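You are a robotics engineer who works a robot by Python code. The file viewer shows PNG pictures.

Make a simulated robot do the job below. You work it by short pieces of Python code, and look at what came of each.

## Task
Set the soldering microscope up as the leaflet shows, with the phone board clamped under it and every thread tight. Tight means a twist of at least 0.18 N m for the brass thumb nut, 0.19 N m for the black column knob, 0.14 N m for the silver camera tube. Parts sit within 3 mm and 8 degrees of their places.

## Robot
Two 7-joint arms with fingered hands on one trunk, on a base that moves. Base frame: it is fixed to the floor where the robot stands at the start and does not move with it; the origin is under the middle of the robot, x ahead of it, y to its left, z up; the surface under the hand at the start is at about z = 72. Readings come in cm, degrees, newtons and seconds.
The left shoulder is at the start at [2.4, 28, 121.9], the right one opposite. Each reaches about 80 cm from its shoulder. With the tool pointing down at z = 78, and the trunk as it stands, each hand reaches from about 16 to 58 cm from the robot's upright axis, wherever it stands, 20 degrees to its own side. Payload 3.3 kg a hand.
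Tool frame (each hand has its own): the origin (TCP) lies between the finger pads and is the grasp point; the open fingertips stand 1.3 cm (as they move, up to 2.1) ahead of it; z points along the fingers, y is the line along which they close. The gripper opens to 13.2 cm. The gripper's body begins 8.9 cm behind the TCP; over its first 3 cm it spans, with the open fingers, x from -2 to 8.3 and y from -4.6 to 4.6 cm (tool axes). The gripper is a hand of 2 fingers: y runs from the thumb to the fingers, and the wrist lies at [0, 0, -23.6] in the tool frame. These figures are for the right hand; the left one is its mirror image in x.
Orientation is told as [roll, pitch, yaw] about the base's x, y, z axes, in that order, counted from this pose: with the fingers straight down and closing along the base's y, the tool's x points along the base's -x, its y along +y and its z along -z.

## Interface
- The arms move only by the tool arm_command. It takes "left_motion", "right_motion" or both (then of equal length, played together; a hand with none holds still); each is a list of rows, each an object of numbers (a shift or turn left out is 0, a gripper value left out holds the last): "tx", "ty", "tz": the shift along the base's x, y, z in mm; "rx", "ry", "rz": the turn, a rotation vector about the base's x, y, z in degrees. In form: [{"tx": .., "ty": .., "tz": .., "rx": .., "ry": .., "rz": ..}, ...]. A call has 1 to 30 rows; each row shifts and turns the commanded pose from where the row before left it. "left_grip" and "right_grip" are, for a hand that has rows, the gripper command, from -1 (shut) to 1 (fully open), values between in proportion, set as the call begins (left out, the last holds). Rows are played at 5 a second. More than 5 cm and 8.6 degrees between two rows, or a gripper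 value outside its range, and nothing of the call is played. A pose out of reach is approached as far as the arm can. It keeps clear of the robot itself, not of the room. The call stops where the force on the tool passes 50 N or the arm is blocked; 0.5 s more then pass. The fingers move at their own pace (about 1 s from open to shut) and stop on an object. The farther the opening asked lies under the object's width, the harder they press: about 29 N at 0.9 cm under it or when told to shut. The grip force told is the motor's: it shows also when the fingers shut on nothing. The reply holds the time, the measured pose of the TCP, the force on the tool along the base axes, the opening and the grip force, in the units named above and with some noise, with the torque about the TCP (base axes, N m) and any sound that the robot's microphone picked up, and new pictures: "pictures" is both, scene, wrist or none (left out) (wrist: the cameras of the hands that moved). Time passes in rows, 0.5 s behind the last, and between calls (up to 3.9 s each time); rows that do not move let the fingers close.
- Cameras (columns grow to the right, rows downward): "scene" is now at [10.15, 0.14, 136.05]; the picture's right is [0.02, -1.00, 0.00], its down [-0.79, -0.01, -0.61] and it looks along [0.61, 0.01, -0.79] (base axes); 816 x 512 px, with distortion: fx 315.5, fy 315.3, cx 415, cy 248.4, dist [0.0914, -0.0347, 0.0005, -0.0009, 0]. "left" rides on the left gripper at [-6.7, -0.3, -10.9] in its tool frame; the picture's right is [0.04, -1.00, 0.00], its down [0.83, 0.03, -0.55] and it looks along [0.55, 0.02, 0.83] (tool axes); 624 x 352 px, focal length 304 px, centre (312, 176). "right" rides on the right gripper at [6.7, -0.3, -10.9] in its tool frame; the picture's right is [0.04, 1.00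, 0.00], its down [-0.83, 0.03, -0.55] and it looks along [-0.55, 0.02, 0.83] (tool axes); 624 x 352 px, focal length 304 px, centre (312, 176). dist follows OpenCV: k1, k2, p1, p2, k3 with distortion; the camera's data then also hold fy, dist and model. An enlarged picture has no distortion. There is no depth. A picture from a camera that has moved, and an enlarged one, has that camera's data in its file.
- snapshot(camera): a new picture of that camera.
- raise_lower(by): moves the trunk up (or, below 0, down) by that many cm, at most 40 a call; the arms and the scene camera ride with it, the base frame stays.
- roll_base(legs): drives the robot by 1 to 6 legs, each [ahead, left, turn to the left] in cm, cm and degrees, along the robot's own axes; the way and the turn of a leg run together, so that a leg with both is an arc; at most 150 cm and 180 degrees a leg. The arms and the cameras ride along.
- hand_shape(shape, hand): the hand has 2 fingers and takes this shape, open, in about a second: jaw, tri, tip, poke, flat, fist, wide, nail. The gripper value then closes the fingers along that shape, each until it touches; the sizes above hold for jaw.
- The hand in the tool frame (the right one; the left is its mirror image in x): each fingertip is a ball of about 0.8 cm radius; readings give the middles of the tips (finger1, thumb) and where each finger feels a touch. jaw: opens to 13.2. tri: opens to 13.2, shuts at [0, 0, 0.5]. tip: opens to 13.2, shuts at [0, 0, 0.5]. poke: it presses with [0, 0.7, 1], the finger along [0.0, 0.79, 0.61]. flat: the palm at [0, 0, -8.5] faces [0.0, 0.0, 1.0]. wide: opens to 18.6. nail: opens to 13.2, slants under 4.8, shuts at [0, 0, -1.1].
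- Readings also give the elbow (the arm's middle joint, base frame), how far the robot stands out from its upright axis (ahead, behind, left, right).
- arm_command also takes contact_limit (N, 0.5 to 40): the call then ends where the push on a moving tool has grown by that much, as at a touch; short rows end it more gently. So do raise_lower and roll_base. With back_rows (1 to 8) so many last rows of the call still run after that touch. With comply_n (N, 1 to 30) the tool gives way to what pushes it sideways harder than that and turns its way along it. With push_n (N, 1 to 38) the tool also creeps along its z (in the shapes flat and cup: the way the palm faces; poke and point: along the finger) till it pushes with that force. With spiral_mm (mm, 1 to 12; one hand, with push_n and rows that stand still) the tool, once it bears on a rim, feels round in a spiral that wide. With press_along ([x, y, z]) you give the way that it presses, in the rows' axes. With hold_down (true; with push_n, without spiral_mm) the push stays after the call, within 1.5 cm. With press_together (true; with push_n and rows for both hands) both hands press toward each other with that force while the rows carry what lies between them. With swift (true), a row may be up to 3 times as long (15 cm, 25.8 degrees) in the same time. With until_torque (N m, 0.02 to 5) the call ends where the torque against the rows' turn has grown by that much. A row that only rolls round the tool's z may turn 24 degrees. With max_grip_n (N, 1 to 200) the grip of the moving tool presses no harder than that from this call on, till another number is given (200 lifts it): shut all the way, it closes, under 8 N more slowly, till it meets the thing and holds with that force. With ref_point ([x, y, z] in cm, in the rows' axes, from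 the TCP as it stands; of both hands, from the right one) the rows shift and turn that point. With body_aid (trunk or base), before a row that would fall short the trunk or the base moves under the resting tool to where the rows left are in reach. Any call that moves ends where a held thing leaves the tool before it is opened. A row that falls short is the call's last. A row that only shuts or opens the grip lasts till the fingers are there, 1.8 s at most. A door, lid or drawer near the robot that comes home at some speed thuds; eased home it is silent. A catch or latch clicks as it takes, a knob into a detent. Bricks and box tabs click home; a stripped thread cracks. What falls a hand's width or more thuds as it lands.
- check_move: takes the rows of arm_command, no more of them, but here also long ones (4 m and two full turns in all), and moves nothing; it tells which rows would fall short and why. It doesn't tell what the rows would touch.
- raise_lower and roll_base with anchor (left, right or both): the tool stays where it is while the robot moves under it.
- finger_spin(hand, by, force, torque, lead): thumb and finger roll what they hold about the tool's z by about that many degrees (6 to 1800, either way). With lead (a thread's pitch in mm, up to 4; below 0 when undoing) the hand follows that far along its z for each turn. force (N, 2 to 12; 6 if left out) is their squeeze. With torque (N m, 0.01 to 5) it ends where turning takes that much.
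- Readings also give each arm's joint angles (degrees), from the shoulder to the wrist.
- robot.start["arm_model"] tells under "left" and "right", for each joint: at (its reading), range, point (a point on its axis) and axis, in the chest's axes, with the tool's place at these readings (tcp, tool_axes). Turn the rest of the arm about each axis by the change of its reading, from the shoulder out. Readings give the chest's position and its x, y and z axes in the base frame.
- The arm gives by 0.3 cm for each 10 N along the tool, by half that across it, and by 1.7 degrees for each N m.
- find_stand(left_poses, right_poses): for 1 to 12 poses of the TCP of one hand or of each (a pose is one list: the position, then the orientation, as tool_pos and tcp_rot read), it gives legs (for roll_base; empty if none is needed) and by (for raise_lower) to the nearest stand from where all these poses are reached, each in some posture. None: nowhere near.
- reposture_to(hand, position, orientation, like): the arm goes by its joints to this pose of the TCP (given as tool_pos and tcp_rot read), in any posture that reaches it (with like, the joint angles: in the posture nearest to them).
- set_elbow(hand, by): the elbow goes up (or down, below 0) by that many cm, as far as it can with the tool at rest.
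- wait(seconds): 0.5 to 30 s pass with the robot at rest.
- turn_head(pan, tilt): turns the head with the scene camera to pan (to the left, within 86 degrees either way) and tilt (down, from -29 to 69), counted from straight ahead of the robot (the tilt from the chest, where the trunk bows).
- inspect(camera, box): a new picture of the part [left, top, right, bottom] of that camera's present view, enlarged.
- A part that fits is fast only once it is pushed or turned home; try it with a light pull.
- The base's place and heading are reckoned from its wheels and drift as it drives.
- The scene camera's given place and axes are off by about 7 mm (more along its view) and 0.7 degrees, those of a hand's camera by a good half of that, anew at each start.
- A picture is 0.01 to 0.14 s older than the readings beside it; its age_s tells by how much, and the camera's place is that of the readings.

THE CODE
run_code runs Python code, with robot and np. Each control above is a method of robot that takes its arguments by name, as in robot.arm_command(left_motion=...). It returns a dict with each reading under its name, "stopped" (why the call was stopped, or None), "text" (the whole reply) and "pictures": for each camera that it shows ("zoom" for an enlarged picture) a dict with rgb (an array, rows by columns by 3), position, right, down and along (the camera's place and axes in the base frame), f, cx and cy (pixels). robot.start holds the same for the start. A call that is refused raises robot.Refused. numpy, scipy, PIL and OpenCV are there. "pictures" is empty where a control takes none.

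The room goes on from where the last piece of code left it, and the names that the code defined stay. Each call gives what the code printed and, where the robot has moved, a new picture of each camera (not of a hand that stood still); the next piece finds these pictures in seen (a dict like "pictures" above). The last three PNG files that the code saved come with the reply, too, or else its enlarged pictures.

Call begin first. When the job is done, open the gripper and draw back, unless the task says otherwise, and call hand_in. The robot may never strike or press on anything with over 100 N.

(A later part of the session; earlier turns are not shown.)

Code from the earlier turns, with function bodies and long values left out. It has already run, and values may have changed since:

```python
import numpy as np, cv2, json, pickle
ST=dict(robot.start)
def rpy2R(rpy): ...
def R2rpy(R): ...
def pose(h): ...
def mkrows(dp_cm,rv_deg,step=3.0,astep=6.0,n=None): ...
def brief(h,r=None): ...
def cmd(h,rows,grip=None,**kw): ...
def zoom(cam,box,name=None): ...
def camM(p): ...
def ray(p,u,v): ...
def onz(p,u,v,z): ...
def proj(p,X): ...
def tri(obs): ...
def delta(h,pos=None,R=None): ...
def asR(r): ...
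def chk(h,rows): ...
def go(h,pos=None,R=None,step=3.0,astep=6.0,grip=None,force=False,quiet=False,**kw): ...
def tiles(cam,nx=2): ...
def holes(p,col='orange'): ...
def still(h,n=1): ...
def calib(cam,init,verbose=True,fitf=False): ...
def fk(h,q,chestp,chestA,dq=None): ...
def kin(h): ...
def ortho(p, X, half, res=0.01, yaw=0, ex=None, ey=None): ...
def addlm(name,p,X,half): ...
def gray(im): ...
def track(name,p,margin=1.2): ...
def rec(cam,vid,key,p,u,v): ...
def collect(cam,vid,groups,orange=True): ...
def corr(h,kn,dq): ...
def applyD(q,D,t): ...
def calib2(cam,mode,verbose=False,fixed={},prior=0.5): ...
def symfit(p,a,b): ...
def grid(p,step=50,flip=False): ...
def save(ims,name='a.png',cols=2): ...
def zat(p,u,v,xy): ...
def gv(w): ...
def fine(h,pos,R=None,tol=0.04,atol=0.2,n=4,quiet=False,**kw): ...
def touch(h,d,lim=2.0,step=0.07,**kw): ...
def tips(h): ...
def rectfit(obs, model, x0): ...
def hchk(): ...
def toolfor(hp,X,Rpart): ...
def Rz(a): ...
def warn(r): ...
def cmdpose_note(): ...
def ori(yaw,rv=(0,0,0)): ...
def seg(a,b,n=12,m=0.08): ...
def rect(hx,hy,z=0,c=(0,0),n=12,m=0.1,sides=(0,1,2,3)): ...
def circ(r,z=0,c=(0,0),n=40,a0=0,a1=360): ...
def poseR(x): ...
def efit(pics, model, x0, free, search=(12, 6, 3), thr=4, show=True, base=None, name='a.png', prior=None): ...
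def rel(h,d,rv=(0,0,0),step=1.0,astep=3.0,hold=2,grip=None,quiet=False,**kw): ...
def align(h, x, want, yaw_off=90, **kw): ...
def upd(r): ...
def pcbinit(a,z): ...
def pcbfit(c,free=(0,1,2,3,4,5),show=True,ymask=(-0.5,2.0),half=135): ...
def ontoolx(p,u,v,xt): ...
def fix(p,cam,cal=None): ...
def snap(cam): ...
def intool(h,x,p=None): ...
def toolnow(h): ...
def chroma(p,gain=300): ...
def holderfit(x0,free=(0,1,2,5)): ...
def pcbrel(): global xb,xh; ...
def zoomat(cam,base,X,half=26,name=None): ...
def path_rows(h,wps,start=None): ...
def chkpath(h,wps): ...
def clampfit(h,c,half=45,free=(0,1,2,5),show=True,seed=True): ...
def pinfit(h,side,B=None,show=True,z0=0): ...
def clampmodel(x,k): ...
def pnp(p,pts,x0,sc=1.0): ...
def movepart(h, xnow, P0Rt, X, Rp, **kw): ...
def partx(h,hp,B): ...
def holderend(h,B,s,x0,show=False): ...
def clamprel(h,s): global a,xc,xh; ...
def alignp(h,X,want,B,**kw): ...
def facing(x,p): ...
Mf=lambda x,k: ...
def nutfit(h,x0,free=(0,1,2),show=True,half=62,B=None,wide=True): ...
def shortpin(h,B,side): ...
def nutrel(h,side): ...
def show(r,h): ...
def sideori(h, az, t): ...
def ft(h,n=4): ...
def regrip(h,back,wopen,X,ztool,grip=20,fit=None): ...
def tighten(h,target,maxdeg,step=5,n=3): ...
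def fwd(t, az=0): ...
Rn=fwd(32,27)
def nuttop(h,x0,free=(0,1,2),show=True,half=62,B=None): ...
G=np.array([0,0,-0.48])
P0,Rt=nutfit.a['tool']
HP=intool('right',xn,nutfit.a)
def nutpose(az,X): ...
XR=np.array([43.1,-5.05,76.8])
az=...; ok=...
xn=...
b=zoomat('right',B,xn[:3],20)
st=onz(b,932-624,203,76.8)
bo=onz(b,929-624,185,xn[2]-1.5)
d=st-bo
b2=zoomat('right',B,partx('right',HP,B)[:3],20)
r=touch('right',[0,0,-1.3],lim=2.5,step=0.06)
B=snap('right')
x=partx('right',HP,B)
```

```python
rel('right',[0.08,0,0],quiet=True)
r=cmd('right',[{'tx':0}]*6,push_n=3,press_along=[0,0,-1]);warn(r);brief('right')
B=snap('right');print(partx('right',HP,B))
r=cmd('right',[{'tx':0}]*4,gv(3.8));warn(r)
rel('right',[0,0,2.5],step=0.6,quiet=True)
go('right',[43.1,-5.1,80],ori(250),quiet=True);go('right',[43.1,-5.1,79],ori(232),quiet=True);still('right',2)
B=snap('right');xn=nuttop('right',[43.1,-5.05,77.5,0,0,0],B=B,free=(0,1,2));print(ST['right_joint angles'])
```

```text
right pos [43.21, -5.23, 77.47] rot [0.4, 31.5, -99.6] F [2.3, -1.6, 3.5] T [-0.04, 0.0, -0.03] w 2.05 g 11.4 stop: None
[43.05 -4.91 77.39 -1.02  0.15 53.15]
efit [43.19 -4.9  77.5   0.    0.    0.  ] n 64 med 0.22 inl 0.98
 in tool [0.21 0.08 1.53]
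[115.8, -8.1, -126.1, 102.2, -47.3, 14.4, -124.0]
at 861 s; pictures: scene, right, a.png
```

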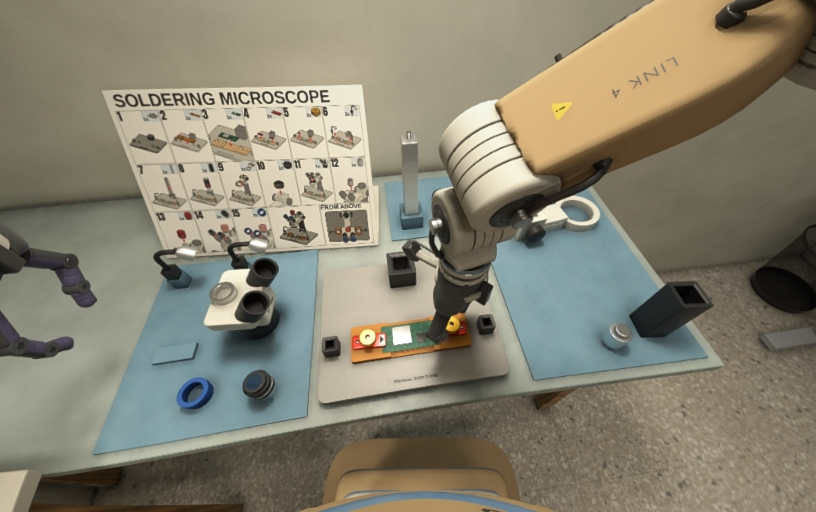

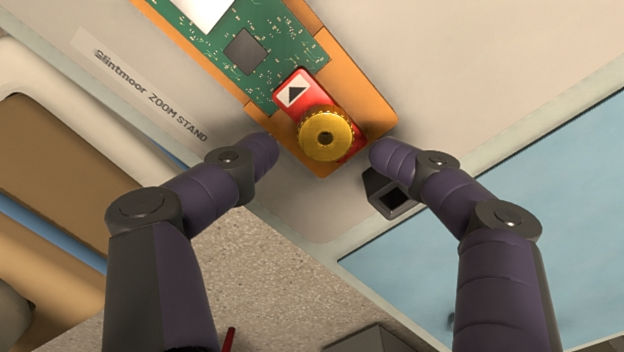

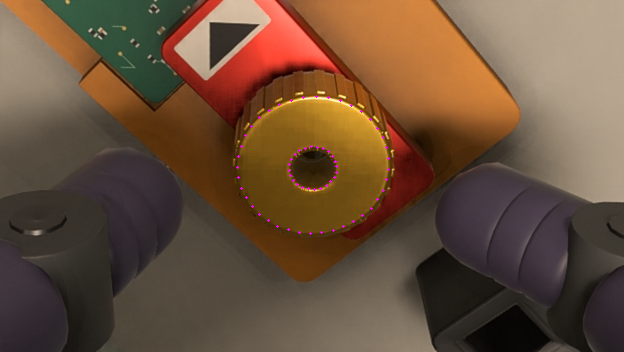

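```python
def center(h,x,ztool,B=None):
    P0,Rt=(B or nutfit.a)['tool'];d=x[:3]-(P0+Rt@np.array([0,0,ztool]))
    if np.linalg.norm(d)>0.07: rel(h,d,step=0.4,quiet=True,contact_limit=3)
def back(h,deg,wopen):
    cmd(h,[{'tx':0}]*4,gv(wopen))
    n=int(np.ceil(abs(deg)/18));r=cmd(h,[{'rz':deg/n}]*n+[{'tx':0}]*2);warn(r)
cmd('right',[{'tx':0}]*3,gv(3.4))
center('right',xn,0.05);xn=nuttop('right',xn,show=None);center('right',xn,0.05)
total=0
for s in range(3):
    cmd('right',[{'tx':0}]*6,-1,max_grip_n=15);y0=ST['right_tcp_rot'][2]
    kw=dict(push_n=2) if s==0 else {}
    r=cmd('right',[{'rz':-9,'tz':0 if s==0 else -0.025}]*30,until_torque=0.1,**kw);brief('right');warn(r)
    turned=(y0-ST['right_tcp_rot'][2])%360;total+=turned
    if r['stopped']: break
    back('right',turned,3.4)
    xn=nuttop('right',xn,show=(s==2));print('total',total,'top z',xn[2].round(2));center('right',xn,0.05)
```

```text
in tool [-0.02 -0.04  0.04]
right pos [43.34, -4.98, 77.47] rot [-0.1, 0.1, -37.8] F [-3.3, -1.0, 0.9] T [-0.04, 0.04, -0.02] w 1.98 g 14.8 stop: None
efit [43.23 -4.92 77.4   0.    0.    0.  ] n 64 med 0.27 inl 0.97
 in tool [-0.01 -0.01 -0.01]
total 270.3 top z 77.4
right pos [43.34, -5.03, 77.32] rot [0.0, 0.3, -37.7] F [-2.4, -1.0, 0.6] T [-0.02, 0.05, 0.03] w 2.05 g 14.8 stop: None
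efit [43.19 -4.84 77.26  0.    0.    0.  ] n 64 med 0.23 inl 0.98
 in tool [-0.02 -0.04 -0.04]
total 540.4000000000001 top z 77.26
right pos [43.32, -5.06, 77.46] rot [-0.1, 0.1, -37.3] F [-0.1, -0.2, 0.4] T [-0.01, 0.0, 0.08] w 1.98 g 15.1 stop: None
efit [43.23 -4.85 77.35  0.    0.    0.  ] n 65 med 0.2 inl 0.92
 in tool [0.04 0.02 0.18]
total 810.2 top z 77.35
at 907 s; pictures: scene, right, a.png
```

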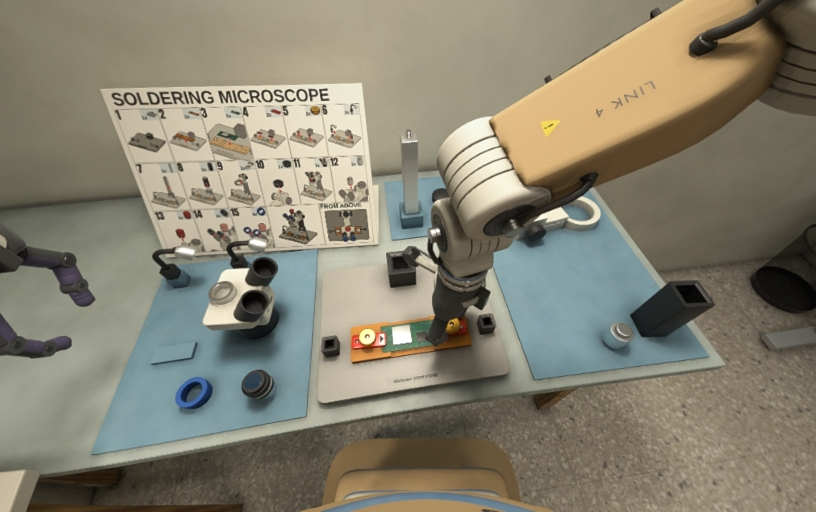

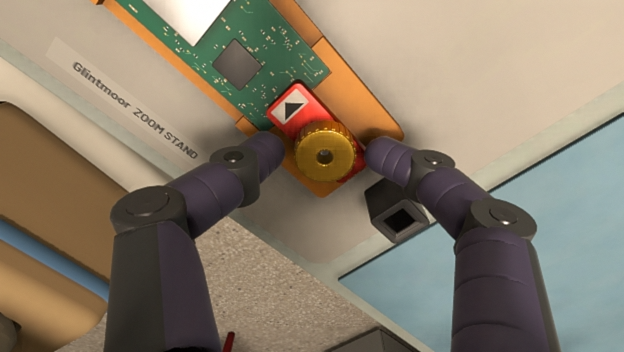

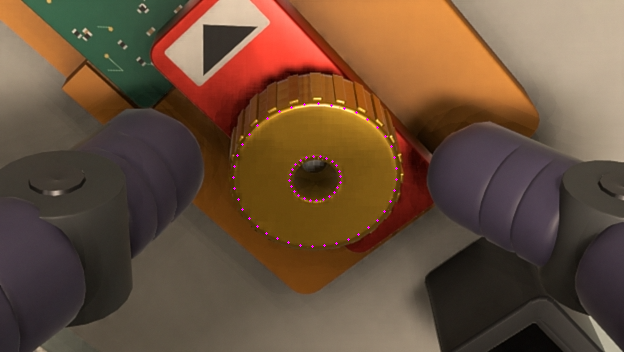

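```python
for s in range(4):
    cmd('right',[{'tx':0}]*6,-1,max_grip_n=22);y0=ST['right_tcp_rot'][2];stop=None
    for k in range(2):
        r=cmd('right',[{'rz':-4.5,'tz':-0.008}]*30,until_torque=0.08);warn(r)
        F,T=ft('right',3);print(ST['right_tool_pos'],ST['right_tcp_rot'][2],F,T)
        if r['stopped'] or T[2]>0.07: stop=True;break
    turned=(y0-ST['right_tcp_rot'][2])%360;total+=turned
    if stop: break
    back('right',turned,3.4)
    xn=nuttop('right',xn,show=None);print('total',total,'top z',xn[2].round(2));center('right',xn,0.1)
print(total);tips('right')
B=snap('right');save([zoomat('right',B,xn[:3],62)])
```

```text
[43.39, -4.94, 77.26] 97.3 [-2.8  -3.17  0.5 ] [-0.02  0.03  0.03]
[43.4, -5.03, 77.36] -37.5 [-3.67 -0.53 -0.33] [-0.05  0.05  0.04]
 in tool [0.05 0.02 0.15]
total 1080.1 top z 77.17
[43.36, -5.09, 77.33] 97.4 [-0.93 -5.9   0.27] [-0.04  0.01  0.03]
[43.31, -4.82, 77.36] -37.9 [-3.07 -0.87  0.13] [-0.04  0.03  0.01]
 in tool [-0.06 -0.08  0.05]
total 1350.1999999999998 top z 77.18
[43.38, -5.01, 77.32] 97.4 [ 2.   -3.3  -0.17] [ 0.   -0.03  0.08]
1485.3999999999999
 tips [[0.01, 1.74, 0.53], [0.07, -1.67, 0.33]] [('right_touch', [[-0.03, 1.48, 0.53], [0.04, -1.2, 0.41]])]
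at 961 s; pictures: scene, right, a.png
```

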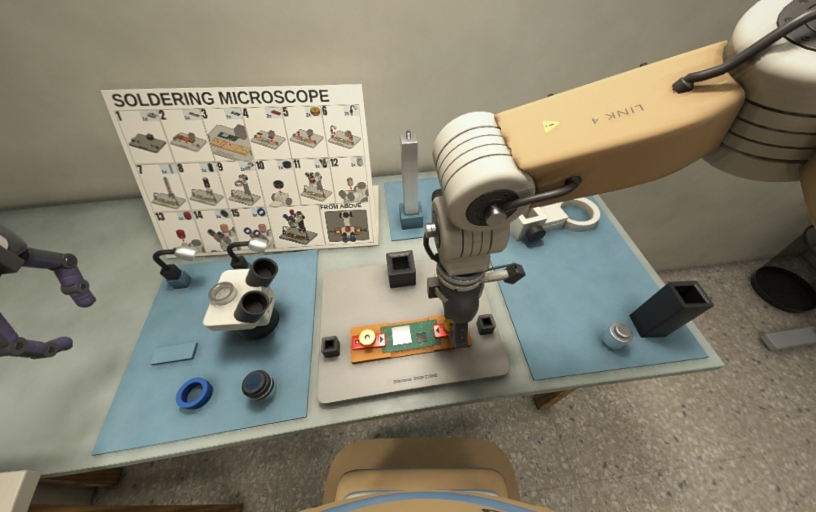

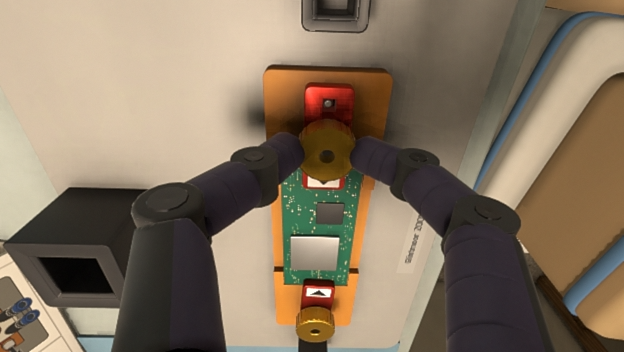

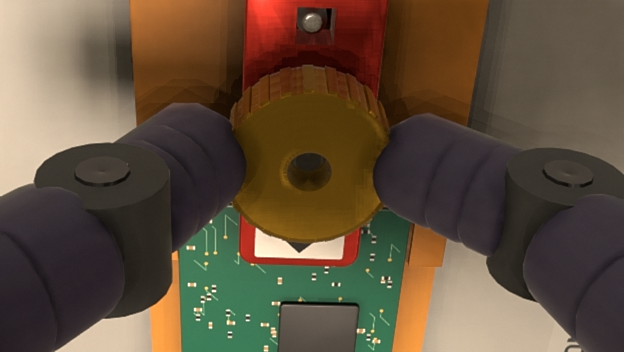

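```python
back('right',50,3.4);xn=nuttop('right',xn,show=None);center('right',xn,0.08)
cmd('right',[{'tx':0}]*6,-1,max_grip_n=200);print(ft('right'))
t=tighten('right',0.2,110,step=6,n=3)
t=tighten('right',0.26,45,step=3,n=4);tips('right')
B=snap('right');save([zoomat('right',B,xn[:3],62)])
```

```text
in tool [0.08 0.2  0.16]
(array([ 4.05,  0.33, -0.1 ]), array([-0.01, -0.01, -0.05]))
6 141.3 [ 5.03 -1.17 -0.2 ] [ 0.02 -0.02  0.07] 
12 135.5 [ 2.03 -0.73 -0.27] [-0.   -0.    0.07] 
18 129.3 [ 3.23 -1.37 -0.27] [-0.01 -0.01  0.08] 
24 123.7 [ 2.83 -2.2   0.27] [-0.01 -0.01  0.1 ] 
30 117.5 [ 3.33 -3.2   0.13] [-0.01 -0.04  0.11] 
36 111.7 [ 3.07 -1.8   0.1 ] [ 0.   -0.04  0.13] 
42 105.8 [ 3.07 -2.03 -0.13] [-0.01 -0.06  0.13] 
48 99.6 [ 0.5  -2.47 -0.07] [-0.01 -0.01  0.16] 
54 93.6 [ 0.4  -3.73 -0.53] [-0.03 -0.01  0.15] 
60 87.6 [-2.4  -5.23 -0.47] [-0.01  0.    0.13] 
66 81.5 [-2.8  -0.63 -0.03] [-0.01  0.01  0.17] 
72 75.5 [ 0.    0.53 -0.2 ] [-0.02 -0.02  0.19] 
78 69.9 [-1.17  0.6  -0.13] [ 0.01 -0.02  0.2 ] 
84 63.5 [-0.07  0.5  -0.1 ] [-0.02 -0.03  0.22] 
3 60.9 [ 0.6   0.38 -0.07] [ 0.01 -0.03  0.22] 
6 58.0 [0.05 0.7  0.15] [-0.01 -0.03  0.22] 
9 54.8 [-2.35  1.17 -0.4 ] [-0.02 -0.03  0.24] 
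12 52.0 [-2.65 -1.3   0.52] [-0.   -0.02  0.23] 
15 48.8 [-2.85  0.7  -0.1 ] [-0.02 -0.    0.23] 
18 46.1 [-2.8  -0.28  0.  ] [0.   0.   0.26] 
 tips [[0.02, 1.78, 0.46], [-0.04, -1.68, 0.36]] [('right_touch', [[0.06, 1.3, 0.44], [0.0, -1.18, 0.39]])]
at 1005 s; pictures: scene, right, a.png
```

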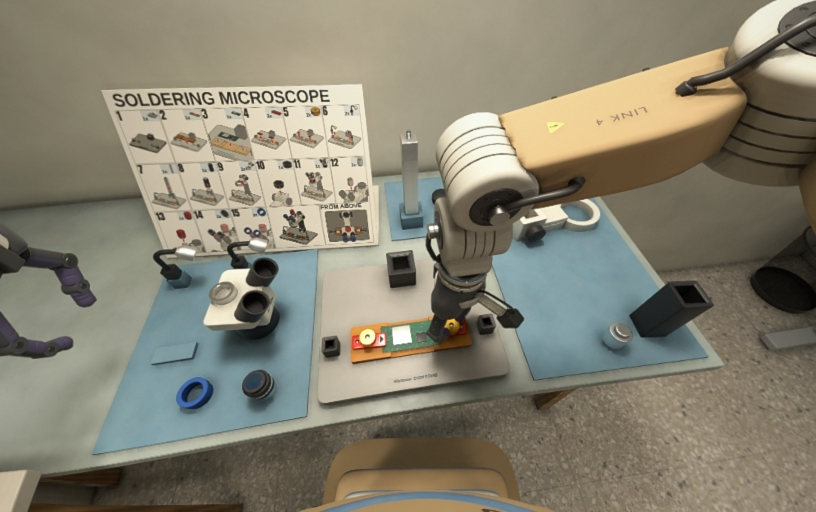

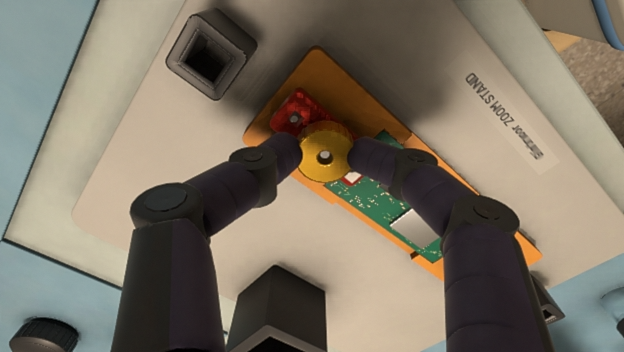

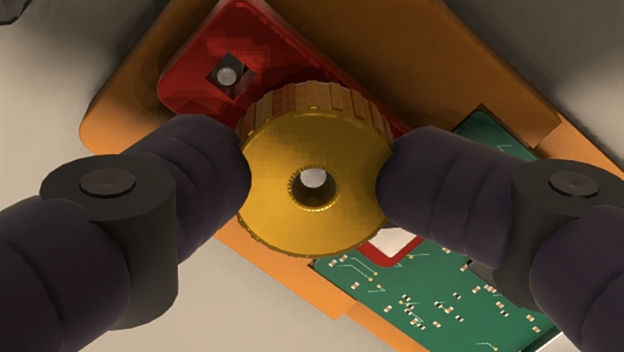

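```python
t=tighten('right',0.29,6,step=3,n=4)
cmd('right',[{'rz':1.5}]*3);r=cmd('right',[{'tx':0}]*4,gv(4));warn(r)
rel('right',[0,0,5],step=1,quiet=True)
upd(robot.hand_shape(shape='jaw',hand='right'))
go('right',[42,-6,87],ori(7.7),quiet=True);still('right',2)
B=snap('right');K1={'R':zoomat('right',B,[43.8,-10.7,77],40),'C':zoomat('right',B,[54,3,79],55)}
go('right',[40,7,87],ori(7.7),quiet=True);still('right',2)
B=snap('right');K1['L']=zoomat('right',B,[40.5,14.2,77],40)
go('right',[48,1,88],ori(97.7),quiet=True);still('right',2)
B=snap('right');K2={'L':zoomat('right',B,[40.5,14.2,77],40),'C':zoomat('right',B,[54,3,79],70)}
go('right',[45,-14,87],ori(97.7),quiet=True);still('right',2)
B=snap('right');K2['R']=zoomat('right',B,[43.8,-10.7,77],40)
save([K1['R'],K2['R'],K1['L'],K2['L'],K1['C'],K2['C']])
```

```text
3 43.1 [-0.4   0.57  0.1 ] [-0.   -0.01  0.26] 
6 39.9 [-3.05 -0.25 -0.22] [-0.01  0.01  0.29] 
CHECK: right hand would fall short: row 4, 5 (row 4: the arm would meet the robot's body; short by 2.1 cm and 0.0 degrees; no clear posture reaches the last pose from here; it does with the base 7.1 cm ahead and 7.1 to the left; it does with the tool turned by [9.0, 12.0, 0.0] degrees about the base axes; with body_aid the robot looks for a place from which the rows are in reach)
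right fingertips at the last pose, as now bent (base frame): [[38.9, 14.2, 86.4], [40.9, -0.4, 86.5]]
Traceback (most recent call last):
  File "code120", line 8, in <module>
    go('right',[40,7,87],ori(7.7),quiet=True);still('right',2)
    ~~^^^^^^^^^^^^^^^^^^^^^^^^^^^^^^^^^^^^^^^
  File "code9", line 8, in go
    print('CHECK:',c['text']);raise RuntimeError('out of reach')
                              ^^^^^^^^^^^^^^^^^^^^^^^^^^^^^^^^^^
RuntimeError: out of reach
at 1016 s; pictures: scene, right, 1655_zoom.png, 1656_zoom.png
```

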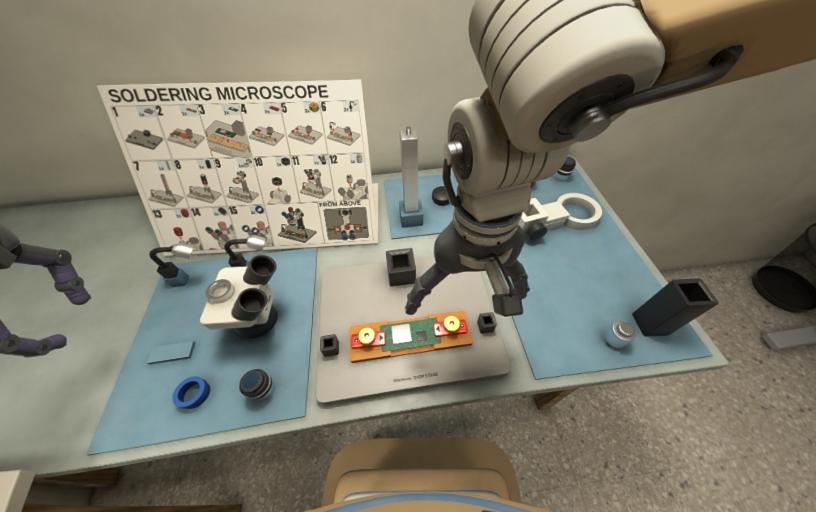

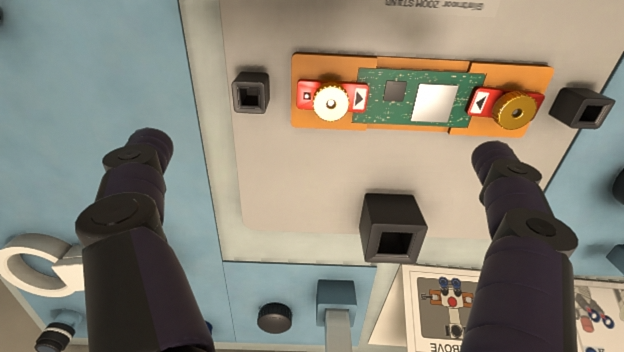

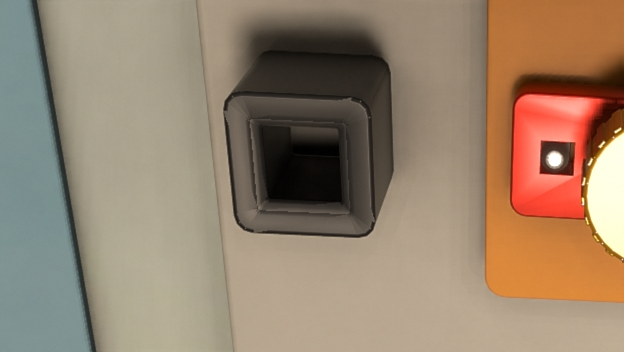

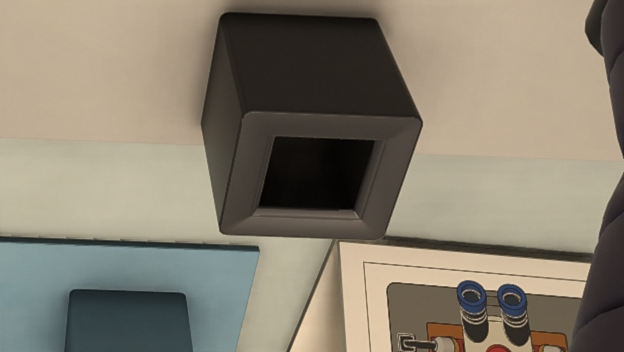

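```python
K1['L']=zoomat('right',B,[40.5,14.2,77],30)
go('right',[49,-2,88],ori(97.7),quiet=True);still('right',2)
B=snap('right');K2={'L':zoomat('right',B,[40.5,14.2,77],30),'C':zoomat('right',B,[54,3,79],70)}
go('right',[45,-14,87],ori(97.7),quiet=True);still('right',2)
B=snap('right');K2['R']=zoomat('right',B,[43.8,-10.7,77],40)
def gam(p,g=0.6): return (255*(p['rgb']/255.)**g).astype(np.uint8)
save([gam(k) for k in[K1['R'],K2['R'],K1['L'],K2['L'],K1['C'],K2['C']]])
```

```text
at 1022 s; pictures: scene, right, a.png
```

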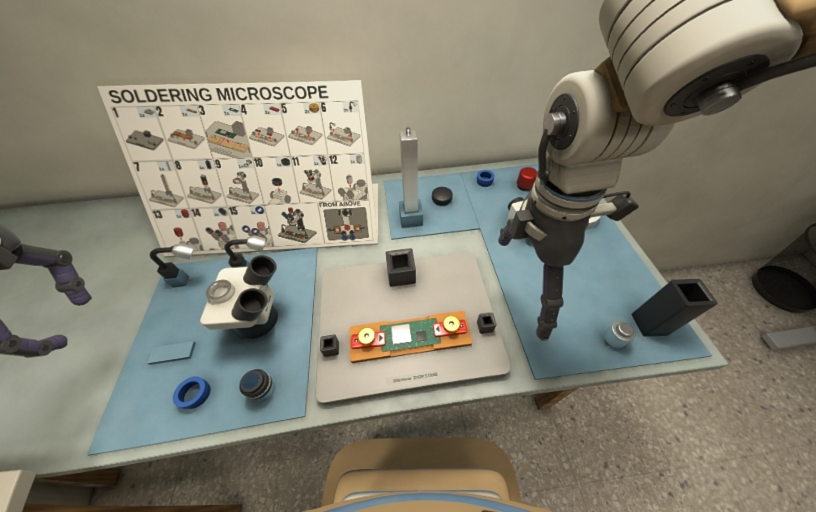

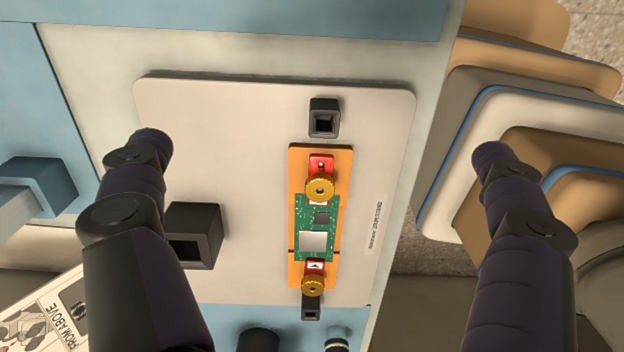

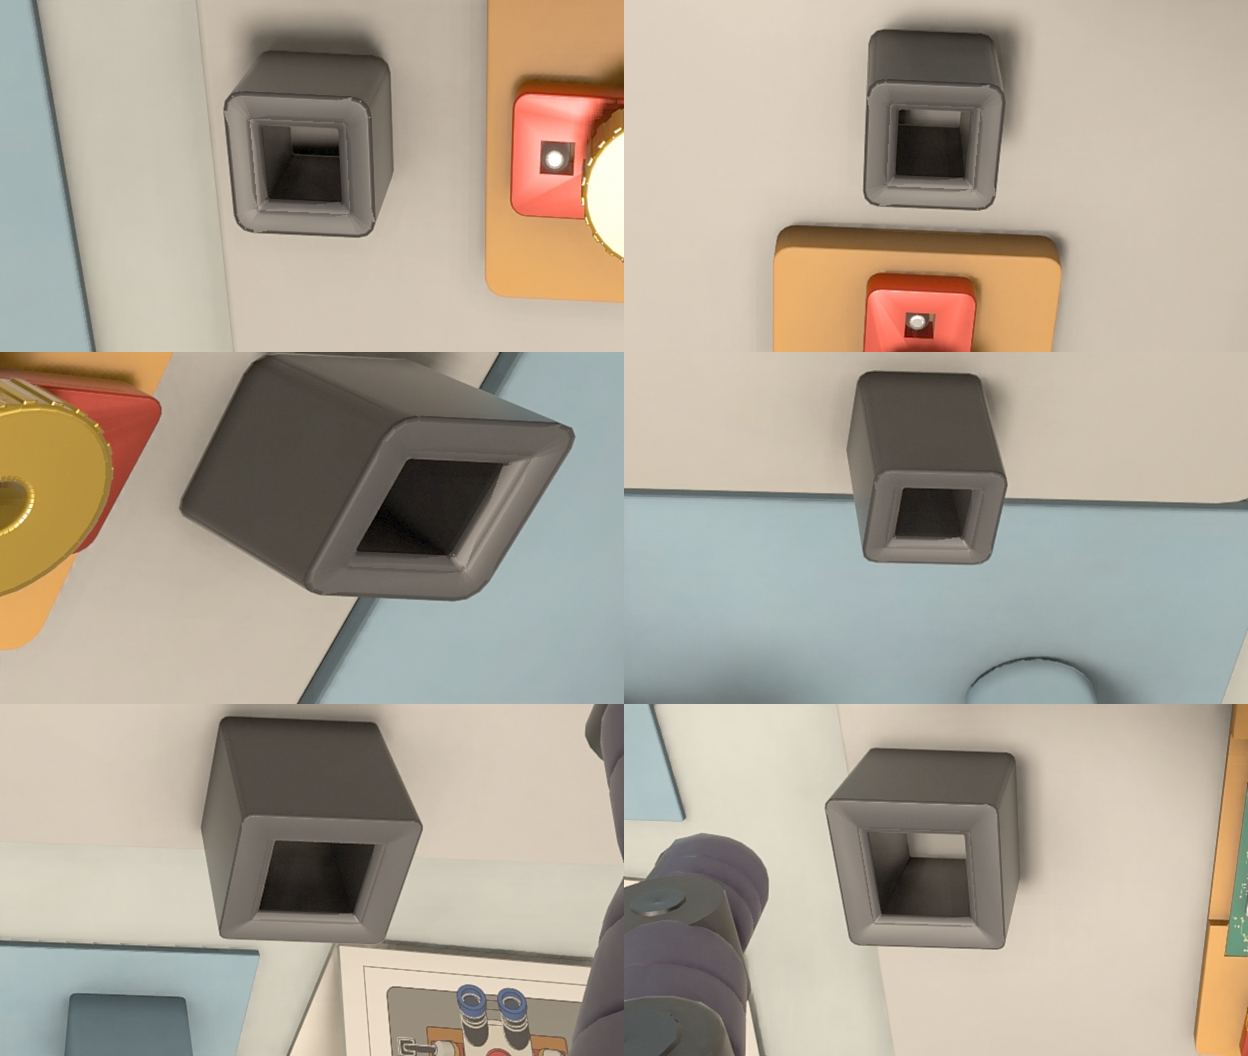

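```python
def gp(p,g=0.6): q=dict(p);q['rgb']=gam(p,g);return q
SOCK={};ovs=[]
for k,c1,c2,hw,hi in[('R',(300,165),(933-624,145),1.2,0.7),('L',(440,508-352),(934-624,516-352),1.2,0.7),('C',(318,880-704),(916-624,874-704),2.2,1.3)]:
    X,e=tri([(K1[k],*c1),(K2[k],*c2)])
    M=lambda x,j:rect(x[6],x[6],-0.05,n=10,m=0.2)
    x=efit([gp(K1[k]),gp(K2[k])],M,np.r_[X,0,0,7.7,hw],[0,1,2,5,6],search=(10,5,3),thr=2,show=False);SOCK[k]=x;ovs+=efit.ov
R7=Rz(7.7)
p=K2['R'];print([R7.T@(onz(p,u-624,v,SOCK['R'][2]-0.12)-SOCK['R'][:3]) for u,v in[(897,110),(969,112),(966,179),(895,177)]],[R7.T@(onz(p,u-624,v,SOCK['R'][2])-SOCK['R'][:3]) for u,v in[(890,104),(976,107),(973,190),(888,187)]])
p=K2['C'];print([R7.T@(onz(p,u-624,v-704,SOCK['C'][2]-0.15)-SOCK['C'][:3]) for u,v in[(866,832),(965,834),(968,917),(879,916)]],[R7.T@(onz(p,u-624,v-704,SOCK['C'][2])-SOCK['C'][:3]) for u,v in[(859,828),(970,831),(975,925),(875,924)]])
save(ovs)
```

```text
efit [ 43.91 -11.    76.49   0.     0.     7.82   1.19] n 80 med 0.2 inl 0.96
efit [40.42 14.42 76.6   0.    0.    7.72  1.21] n 80 med 0.15 inl 0.88
efit [55.3   3.63 77.35  0.    0.    7.78  2.21] n 80 med 0.25 inl 0.99
[array([ 0.65, -0.66, -0.12]), array([-0.61, -0.68, -0.12]), array([-0.66,  0.61, -0.12]), array([ 0.62,  0.63, -0.12])] [array([ 0.78, -0.81,  0.  ]), array([-0.71, -0.83,  0.  ]), array([-0.79,  0.76,  0.  ]), array([0.74, 0.77, 0.  ])]
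[array([ 1.09, -1.1 , -0.15]), array([-1.99, -1.15, -0.15]), array([-1.87,  1.88, -0.15]), array([ 1.1 ,  1.95, -0.15])] [array([ 1.23, -1.3 ,  0.  ]), array([-2.18, -1.33,  0.  ]), array([-2.11,  2.09,  0.  ]), array([1.23, 2.18, 0.  ])]
at 1022 s; pictures: a.png
```

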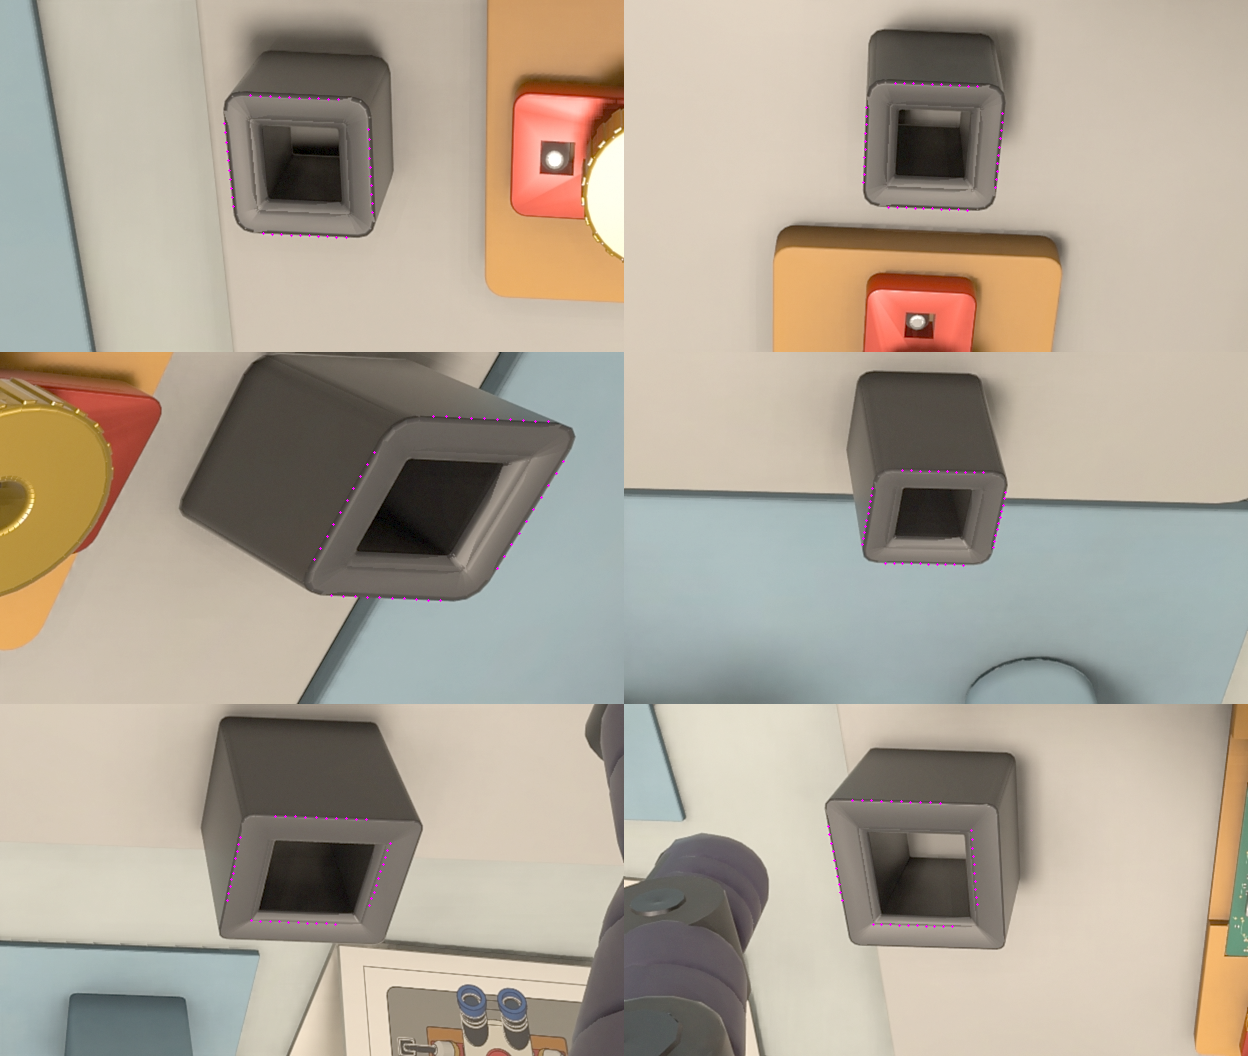

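```python
cs=[tri([(K1['C'],a[0],a[1]-704),(K2['C'],b[0]-624,b[1]-704)])[0] for a,b in[((243,816),(999,805)),((424,822),(1005,949)),((386,944),(850,946)),((219,935),(825,800))]]
print(np.array(cs))
x=efit([gp(K1['C']),gp(K2['C'])],lambda x,j:rect(x[6],x[6],-0.05,n=10,m=0.2),np.r_[np.mean(cs,0),0,0,7.7,2.4],[0,1,2,5,6],search=(6,4,3),thr=2,show=False);SOCK['C']=x;ovs=efit.ov
p=K2['C'];print([R7.T@(onz(p,u-624,v-704,x[2]-0.15)-x[:3]) for u,v in[(866,832),(965,834),(968,917),(879,916)]],[R7.T@(onz(p,u-624,v-704,x[2])-x[:3]) for u,v in[(859,828),(970,831),(975,925),(875,924)]])
go('right',[46,-28,89],ori(97.7),quiet=True)
upd(robot.hand_shape(shape='jaw',hand='left'))
go('left',[43,42,87],ori(187.7),quiet=True);still('left',2)
B=snap('left');L1=[zoomat('left',B,[54.5,43,78],62),zoomat('left',B,[56,31.5,78],62)]
go('left',[52,52,87],ori(97.7),quiet=True);still('left',2)
B=snap('left');L2=[zoomat('left',B,[54.5,43,78],70),zoomat('left',B,[56,31.5,78],50)]
save([gam(k,0.7) for k in L1+L2])
```

```text
[[52.4   0.55 78.54]
 [51.79  5.52 78.42]
 [56.78  6.37 78.32]
 [57.38  1.33 78.31]]
efit [54.62  3.4  78.45  0.    0.    7.87  2.49] n 80 med 0.5 inl 0.82
[array([ 1.42, -1.48, -0.15]), array([-1.51, -1.53, -0.15]), array([-1.39,  1.34, -0.15]), array([ 1.43,  1.41, -0.15])] [array([ 1.55, -1.68,  0.  ]), array([-1.69, -1.7 ,  0.  ]), array([-1.62,  1.54,  0.  ]), array([1.54, 1.62, 0.  ])]
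at 1033 s; pictures: scene, right, left, a.png
```

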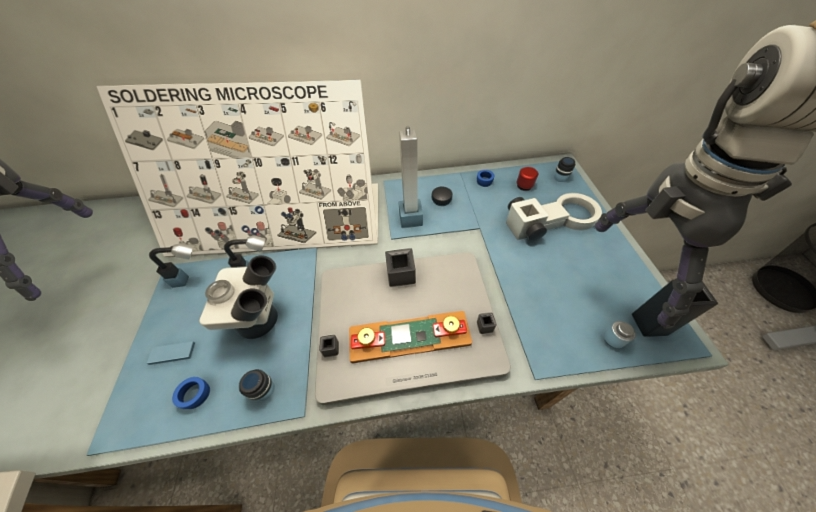

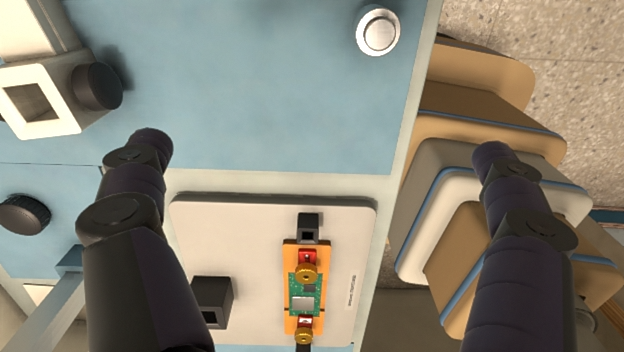

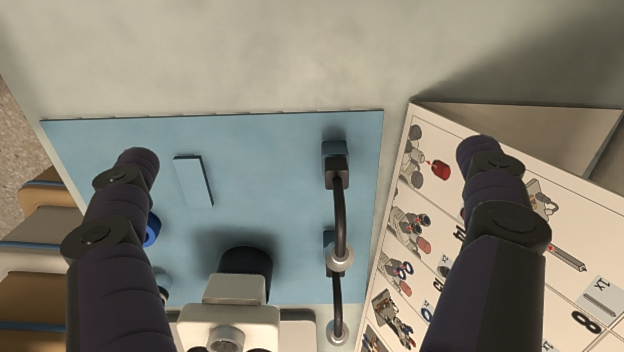

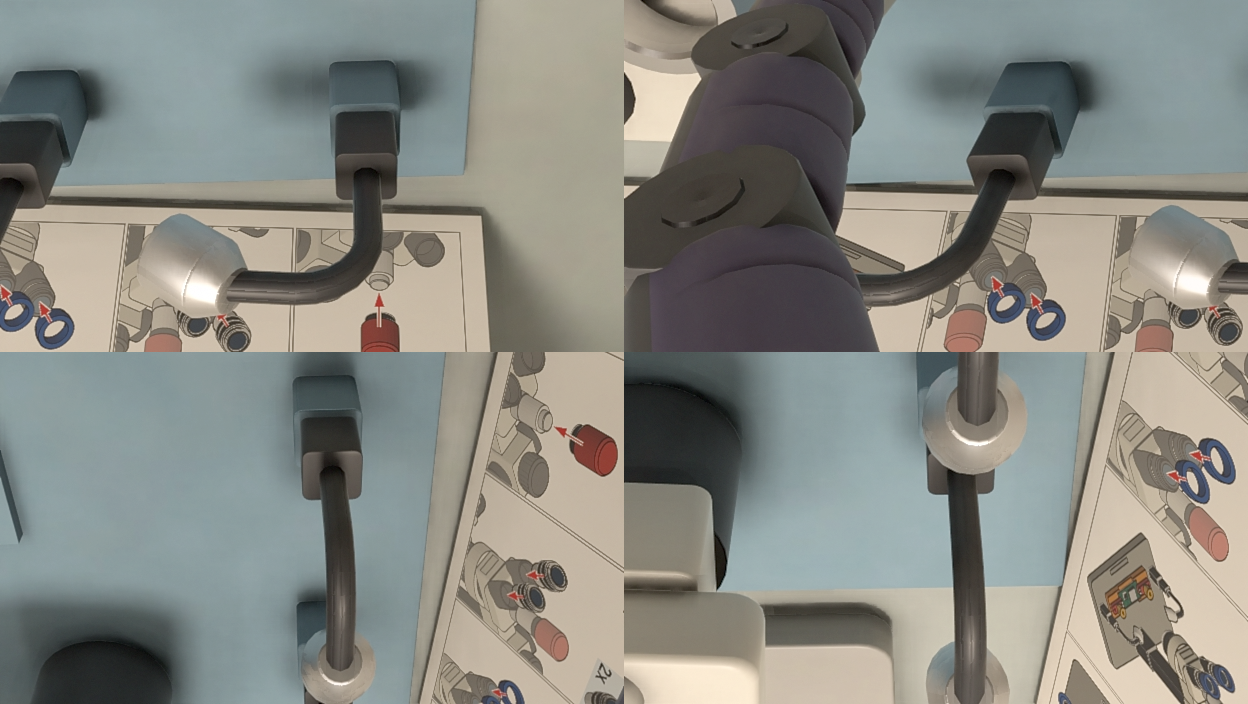

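```python
go('left',[45,44,90],ori(97.7),quiet=True)
go('left',[44.5,36,91],ori(97.7),quiet=True);still('left',2)
B=snap('left');HA=zoomat('left',B,[46,26.5,84],95)
go('left',[38,27,91],ori(187.7),quiet=True);still('left',2)
B=snap('left');HB=zoomat('left',B,[46,26.5,83],105)
go('left',[40,42,88],ori(150),quiet=True)
save([gam(HA,0.8),gam(HB,0.8)],cols=1)
```

```text
at 1041 s; pictures: scene, left, a.png
```

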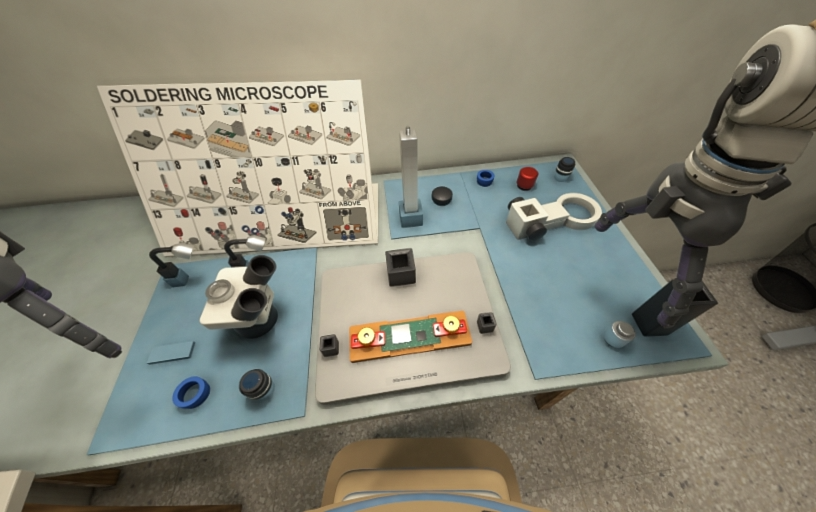

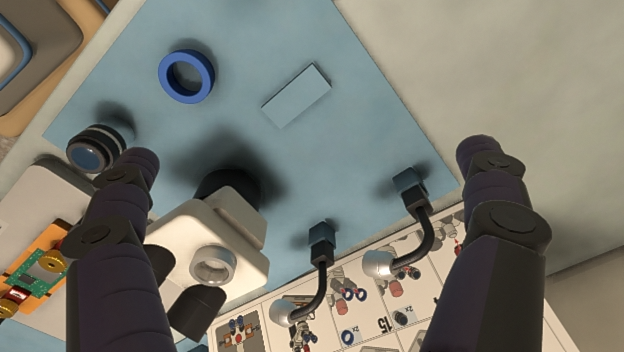

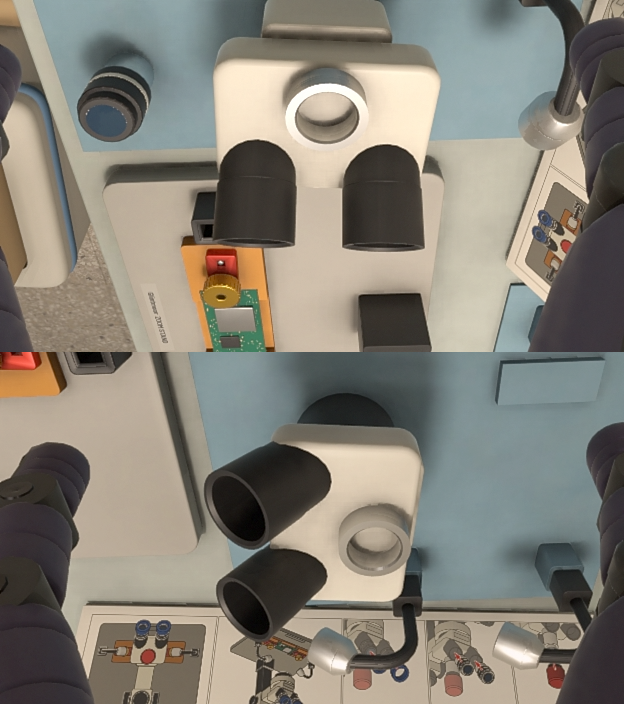

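```python
Pp,e=tri([(HA,326,115),(HB,372,545-352)]);print('port',Pp,e)
T1,e=tri([(HA,255,245),(HB,238,509-352)]);print('near tube',T1,e)
T2,e=tri([(HA,383,249),(HB,245,607-352)]);print('far tube',T2,e)
xp=efit([HA,HB],lambda x,k:np.vstack([circ(x[6]),circ(x[7])]),np.r_[Pp,0,0,0,1.5,1.15],[0,1,2,6,7],search=(6,3,2),show=False);ov=efit.ov
tubes=[]
for T in(T1,T2):
    x=efit([HB],lambda x,k:np.vstack([circ(x[6]),circ(x[7])]),np.r_[T,30,0,7.7,1.5,1.22],[3,4,6,7],search=(8,4,2),thr=1.5,show=False);tubes.append(x);ov+=efit.ov
for nm,a_,b_ in[('body +y -x',(215,62),(420,443-352)),('body +y +x',(442,75),(403,600-352))]: print(nm,tri([(HA,*a_),(HB,*b_)]))
print('lamp1 block',[tri([(L1[0],*a_),(L2[0],b_[0],b_[1]-352)])[0] for a_,b_ in[((397,154),(301,452)),((335,154),(303,500)),((397,199),(362,452))]])
print('lamp2 block',[tri([(L1[1],a_[0]-624,a_[1]),(L2[1],b_[0]-624,b_[1]-352)])[0] for a_,b_ in[((968,156),(928,495)),((975,193),(995,495))]])
print('leaflet',[tri([(L1[0],*a_),(L2[0],b_[0],b_[1]-352)])[0] for a_,b_ in[((379,294),(555,428)),((379,326),(581,442)),((431,246),(538,368))]])
save(ov)
```

```text
port [46.29 29.43 83.53] [0.03227280424826613, 0.03227280424826155]
near tube [43.67 23.36 85.18] [0.09068502065123038, 0.09068502065123668]
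far tube [49.39 23.59 85.16] [0.08206521849512957, 0.08206521849513616]
efit [46.27 29.52 83.85  0.    0.    0.    1.32  1.32] n 160 med 0.28 inl 0.96
efit [43.67 23.36 85.18 37.78 -5.02  7.7   1.58  1.58] n 67 med 0.46 inl 0.91
efit [49.39 23.59 85.16 36.81 -2.42  7.7   1.49  1.49] n 80 med 0.52 inl 0.88
body +y -x (array([41.45, 30.93, 82.29]), [0.12688494180390228, 0.12688494180389076])
body +y +x (array([50.64, 31.57, 82.9 ]), [0.175150692014421, 0.1751506920144271])
lamp1 block [array([53.85, 45.66, 77.44]), array([54.15, 43.7 , 77.35]), array([55.8 , 45.91, 77.46])]
lamp2 block [array([55.64, 32.31, 77.44]), array([57.73, 32.13, 77.06])]
leaflet [array([62.77, 46.35, 75.46]), array([63.38, 46.4 , 76.46]), array([61.8 , 48.2 , 74.07])]
at 1041 s; pictures: a.png
```

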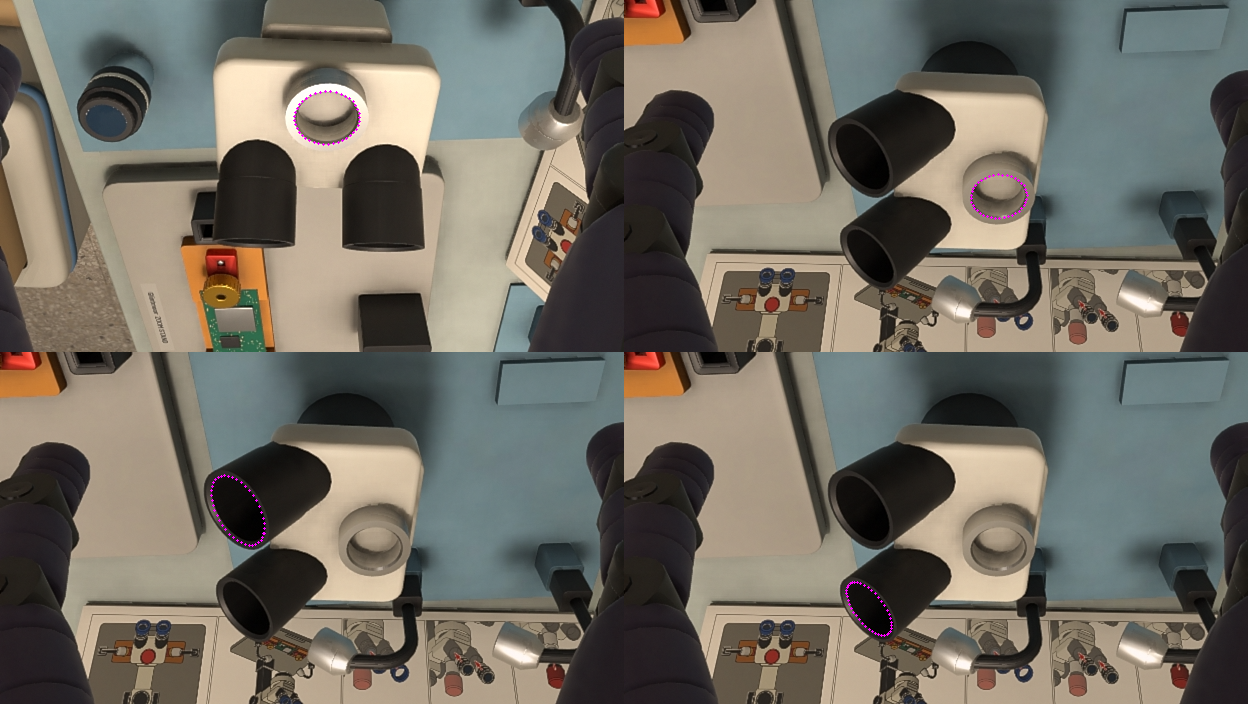

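```python
def blockmodel(x,k):
    # origin: middle of the block's top; +y toward the camera side
    return np.vstack([seg([-0.75,1,-0.03],[0.75,1,-0.03],12,0),seg([1,-0.7,-0.03],[1,0.7,-0.03],10,0),seg([-1,-0.7,-0.03],[-1,0.7,-0.03],10,0),
      seg([0.58,-1,-0.03],[0.8,-1,-0.03],3,0),seg([-0.58,-1,-0.03],[-0.8,-1,-0.03],3,0),seg([-0.7,1,-1.97],[0.7,1,-1.97],12,0),seg([1,0.85,-0.3],[1,0.85,-1.8],8,0),seg([-1,0.85,-0.3],[-1,0.85,-1.8],8,0)])
def blockfit(h,x0,free=(0,1,2,5),show=True,B=None,half=60,search=(10,5,3)):
    B=B or snap(h);a=zoomat(h,B,np.array(x0[:3])+[0,0,-1],half)
    x=efit([gp(a)],blockmodel,x0,(0,1),search=search[:2],thr=2,show=None)
    x=efit([gp(a)],blockmodel,x,free,search=(4,3,2),thr=2,show=show,prior={2:0.05,5:0.5});print(' in tool',intool(h,x,a)[0]);blockfit.a=a;return x
go('left',[50,45.5,87],ori(97.7),grip=gv(3.3),quiet=True)
go('left',[54.95,44.9,85.5],ori(97.7),quiet=True)
go('left',[54.95,44.9,79.5],ori(97.7),step=1.2,contact_limit=2);still('left',2)
xl=blockfit('left',np.array([54.95,44.8,77.42,0,0,7.7]))
```

```text
left pos [55.21, 44.81, 79.6] rot [0.1, 0.0, 97.8] F [-0.3, -0.2, -0.1] T [0.0, 0.05, 0.02] w 3.23 g 0.0 stop: None
efit [54.86 44.72 77.4   0.    0.    7.65] n 57 med 0.48 inl 0.89
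 in tool [0.07 0.18 2.22]
at 1048 s; pictures: scene, left, a.png
```

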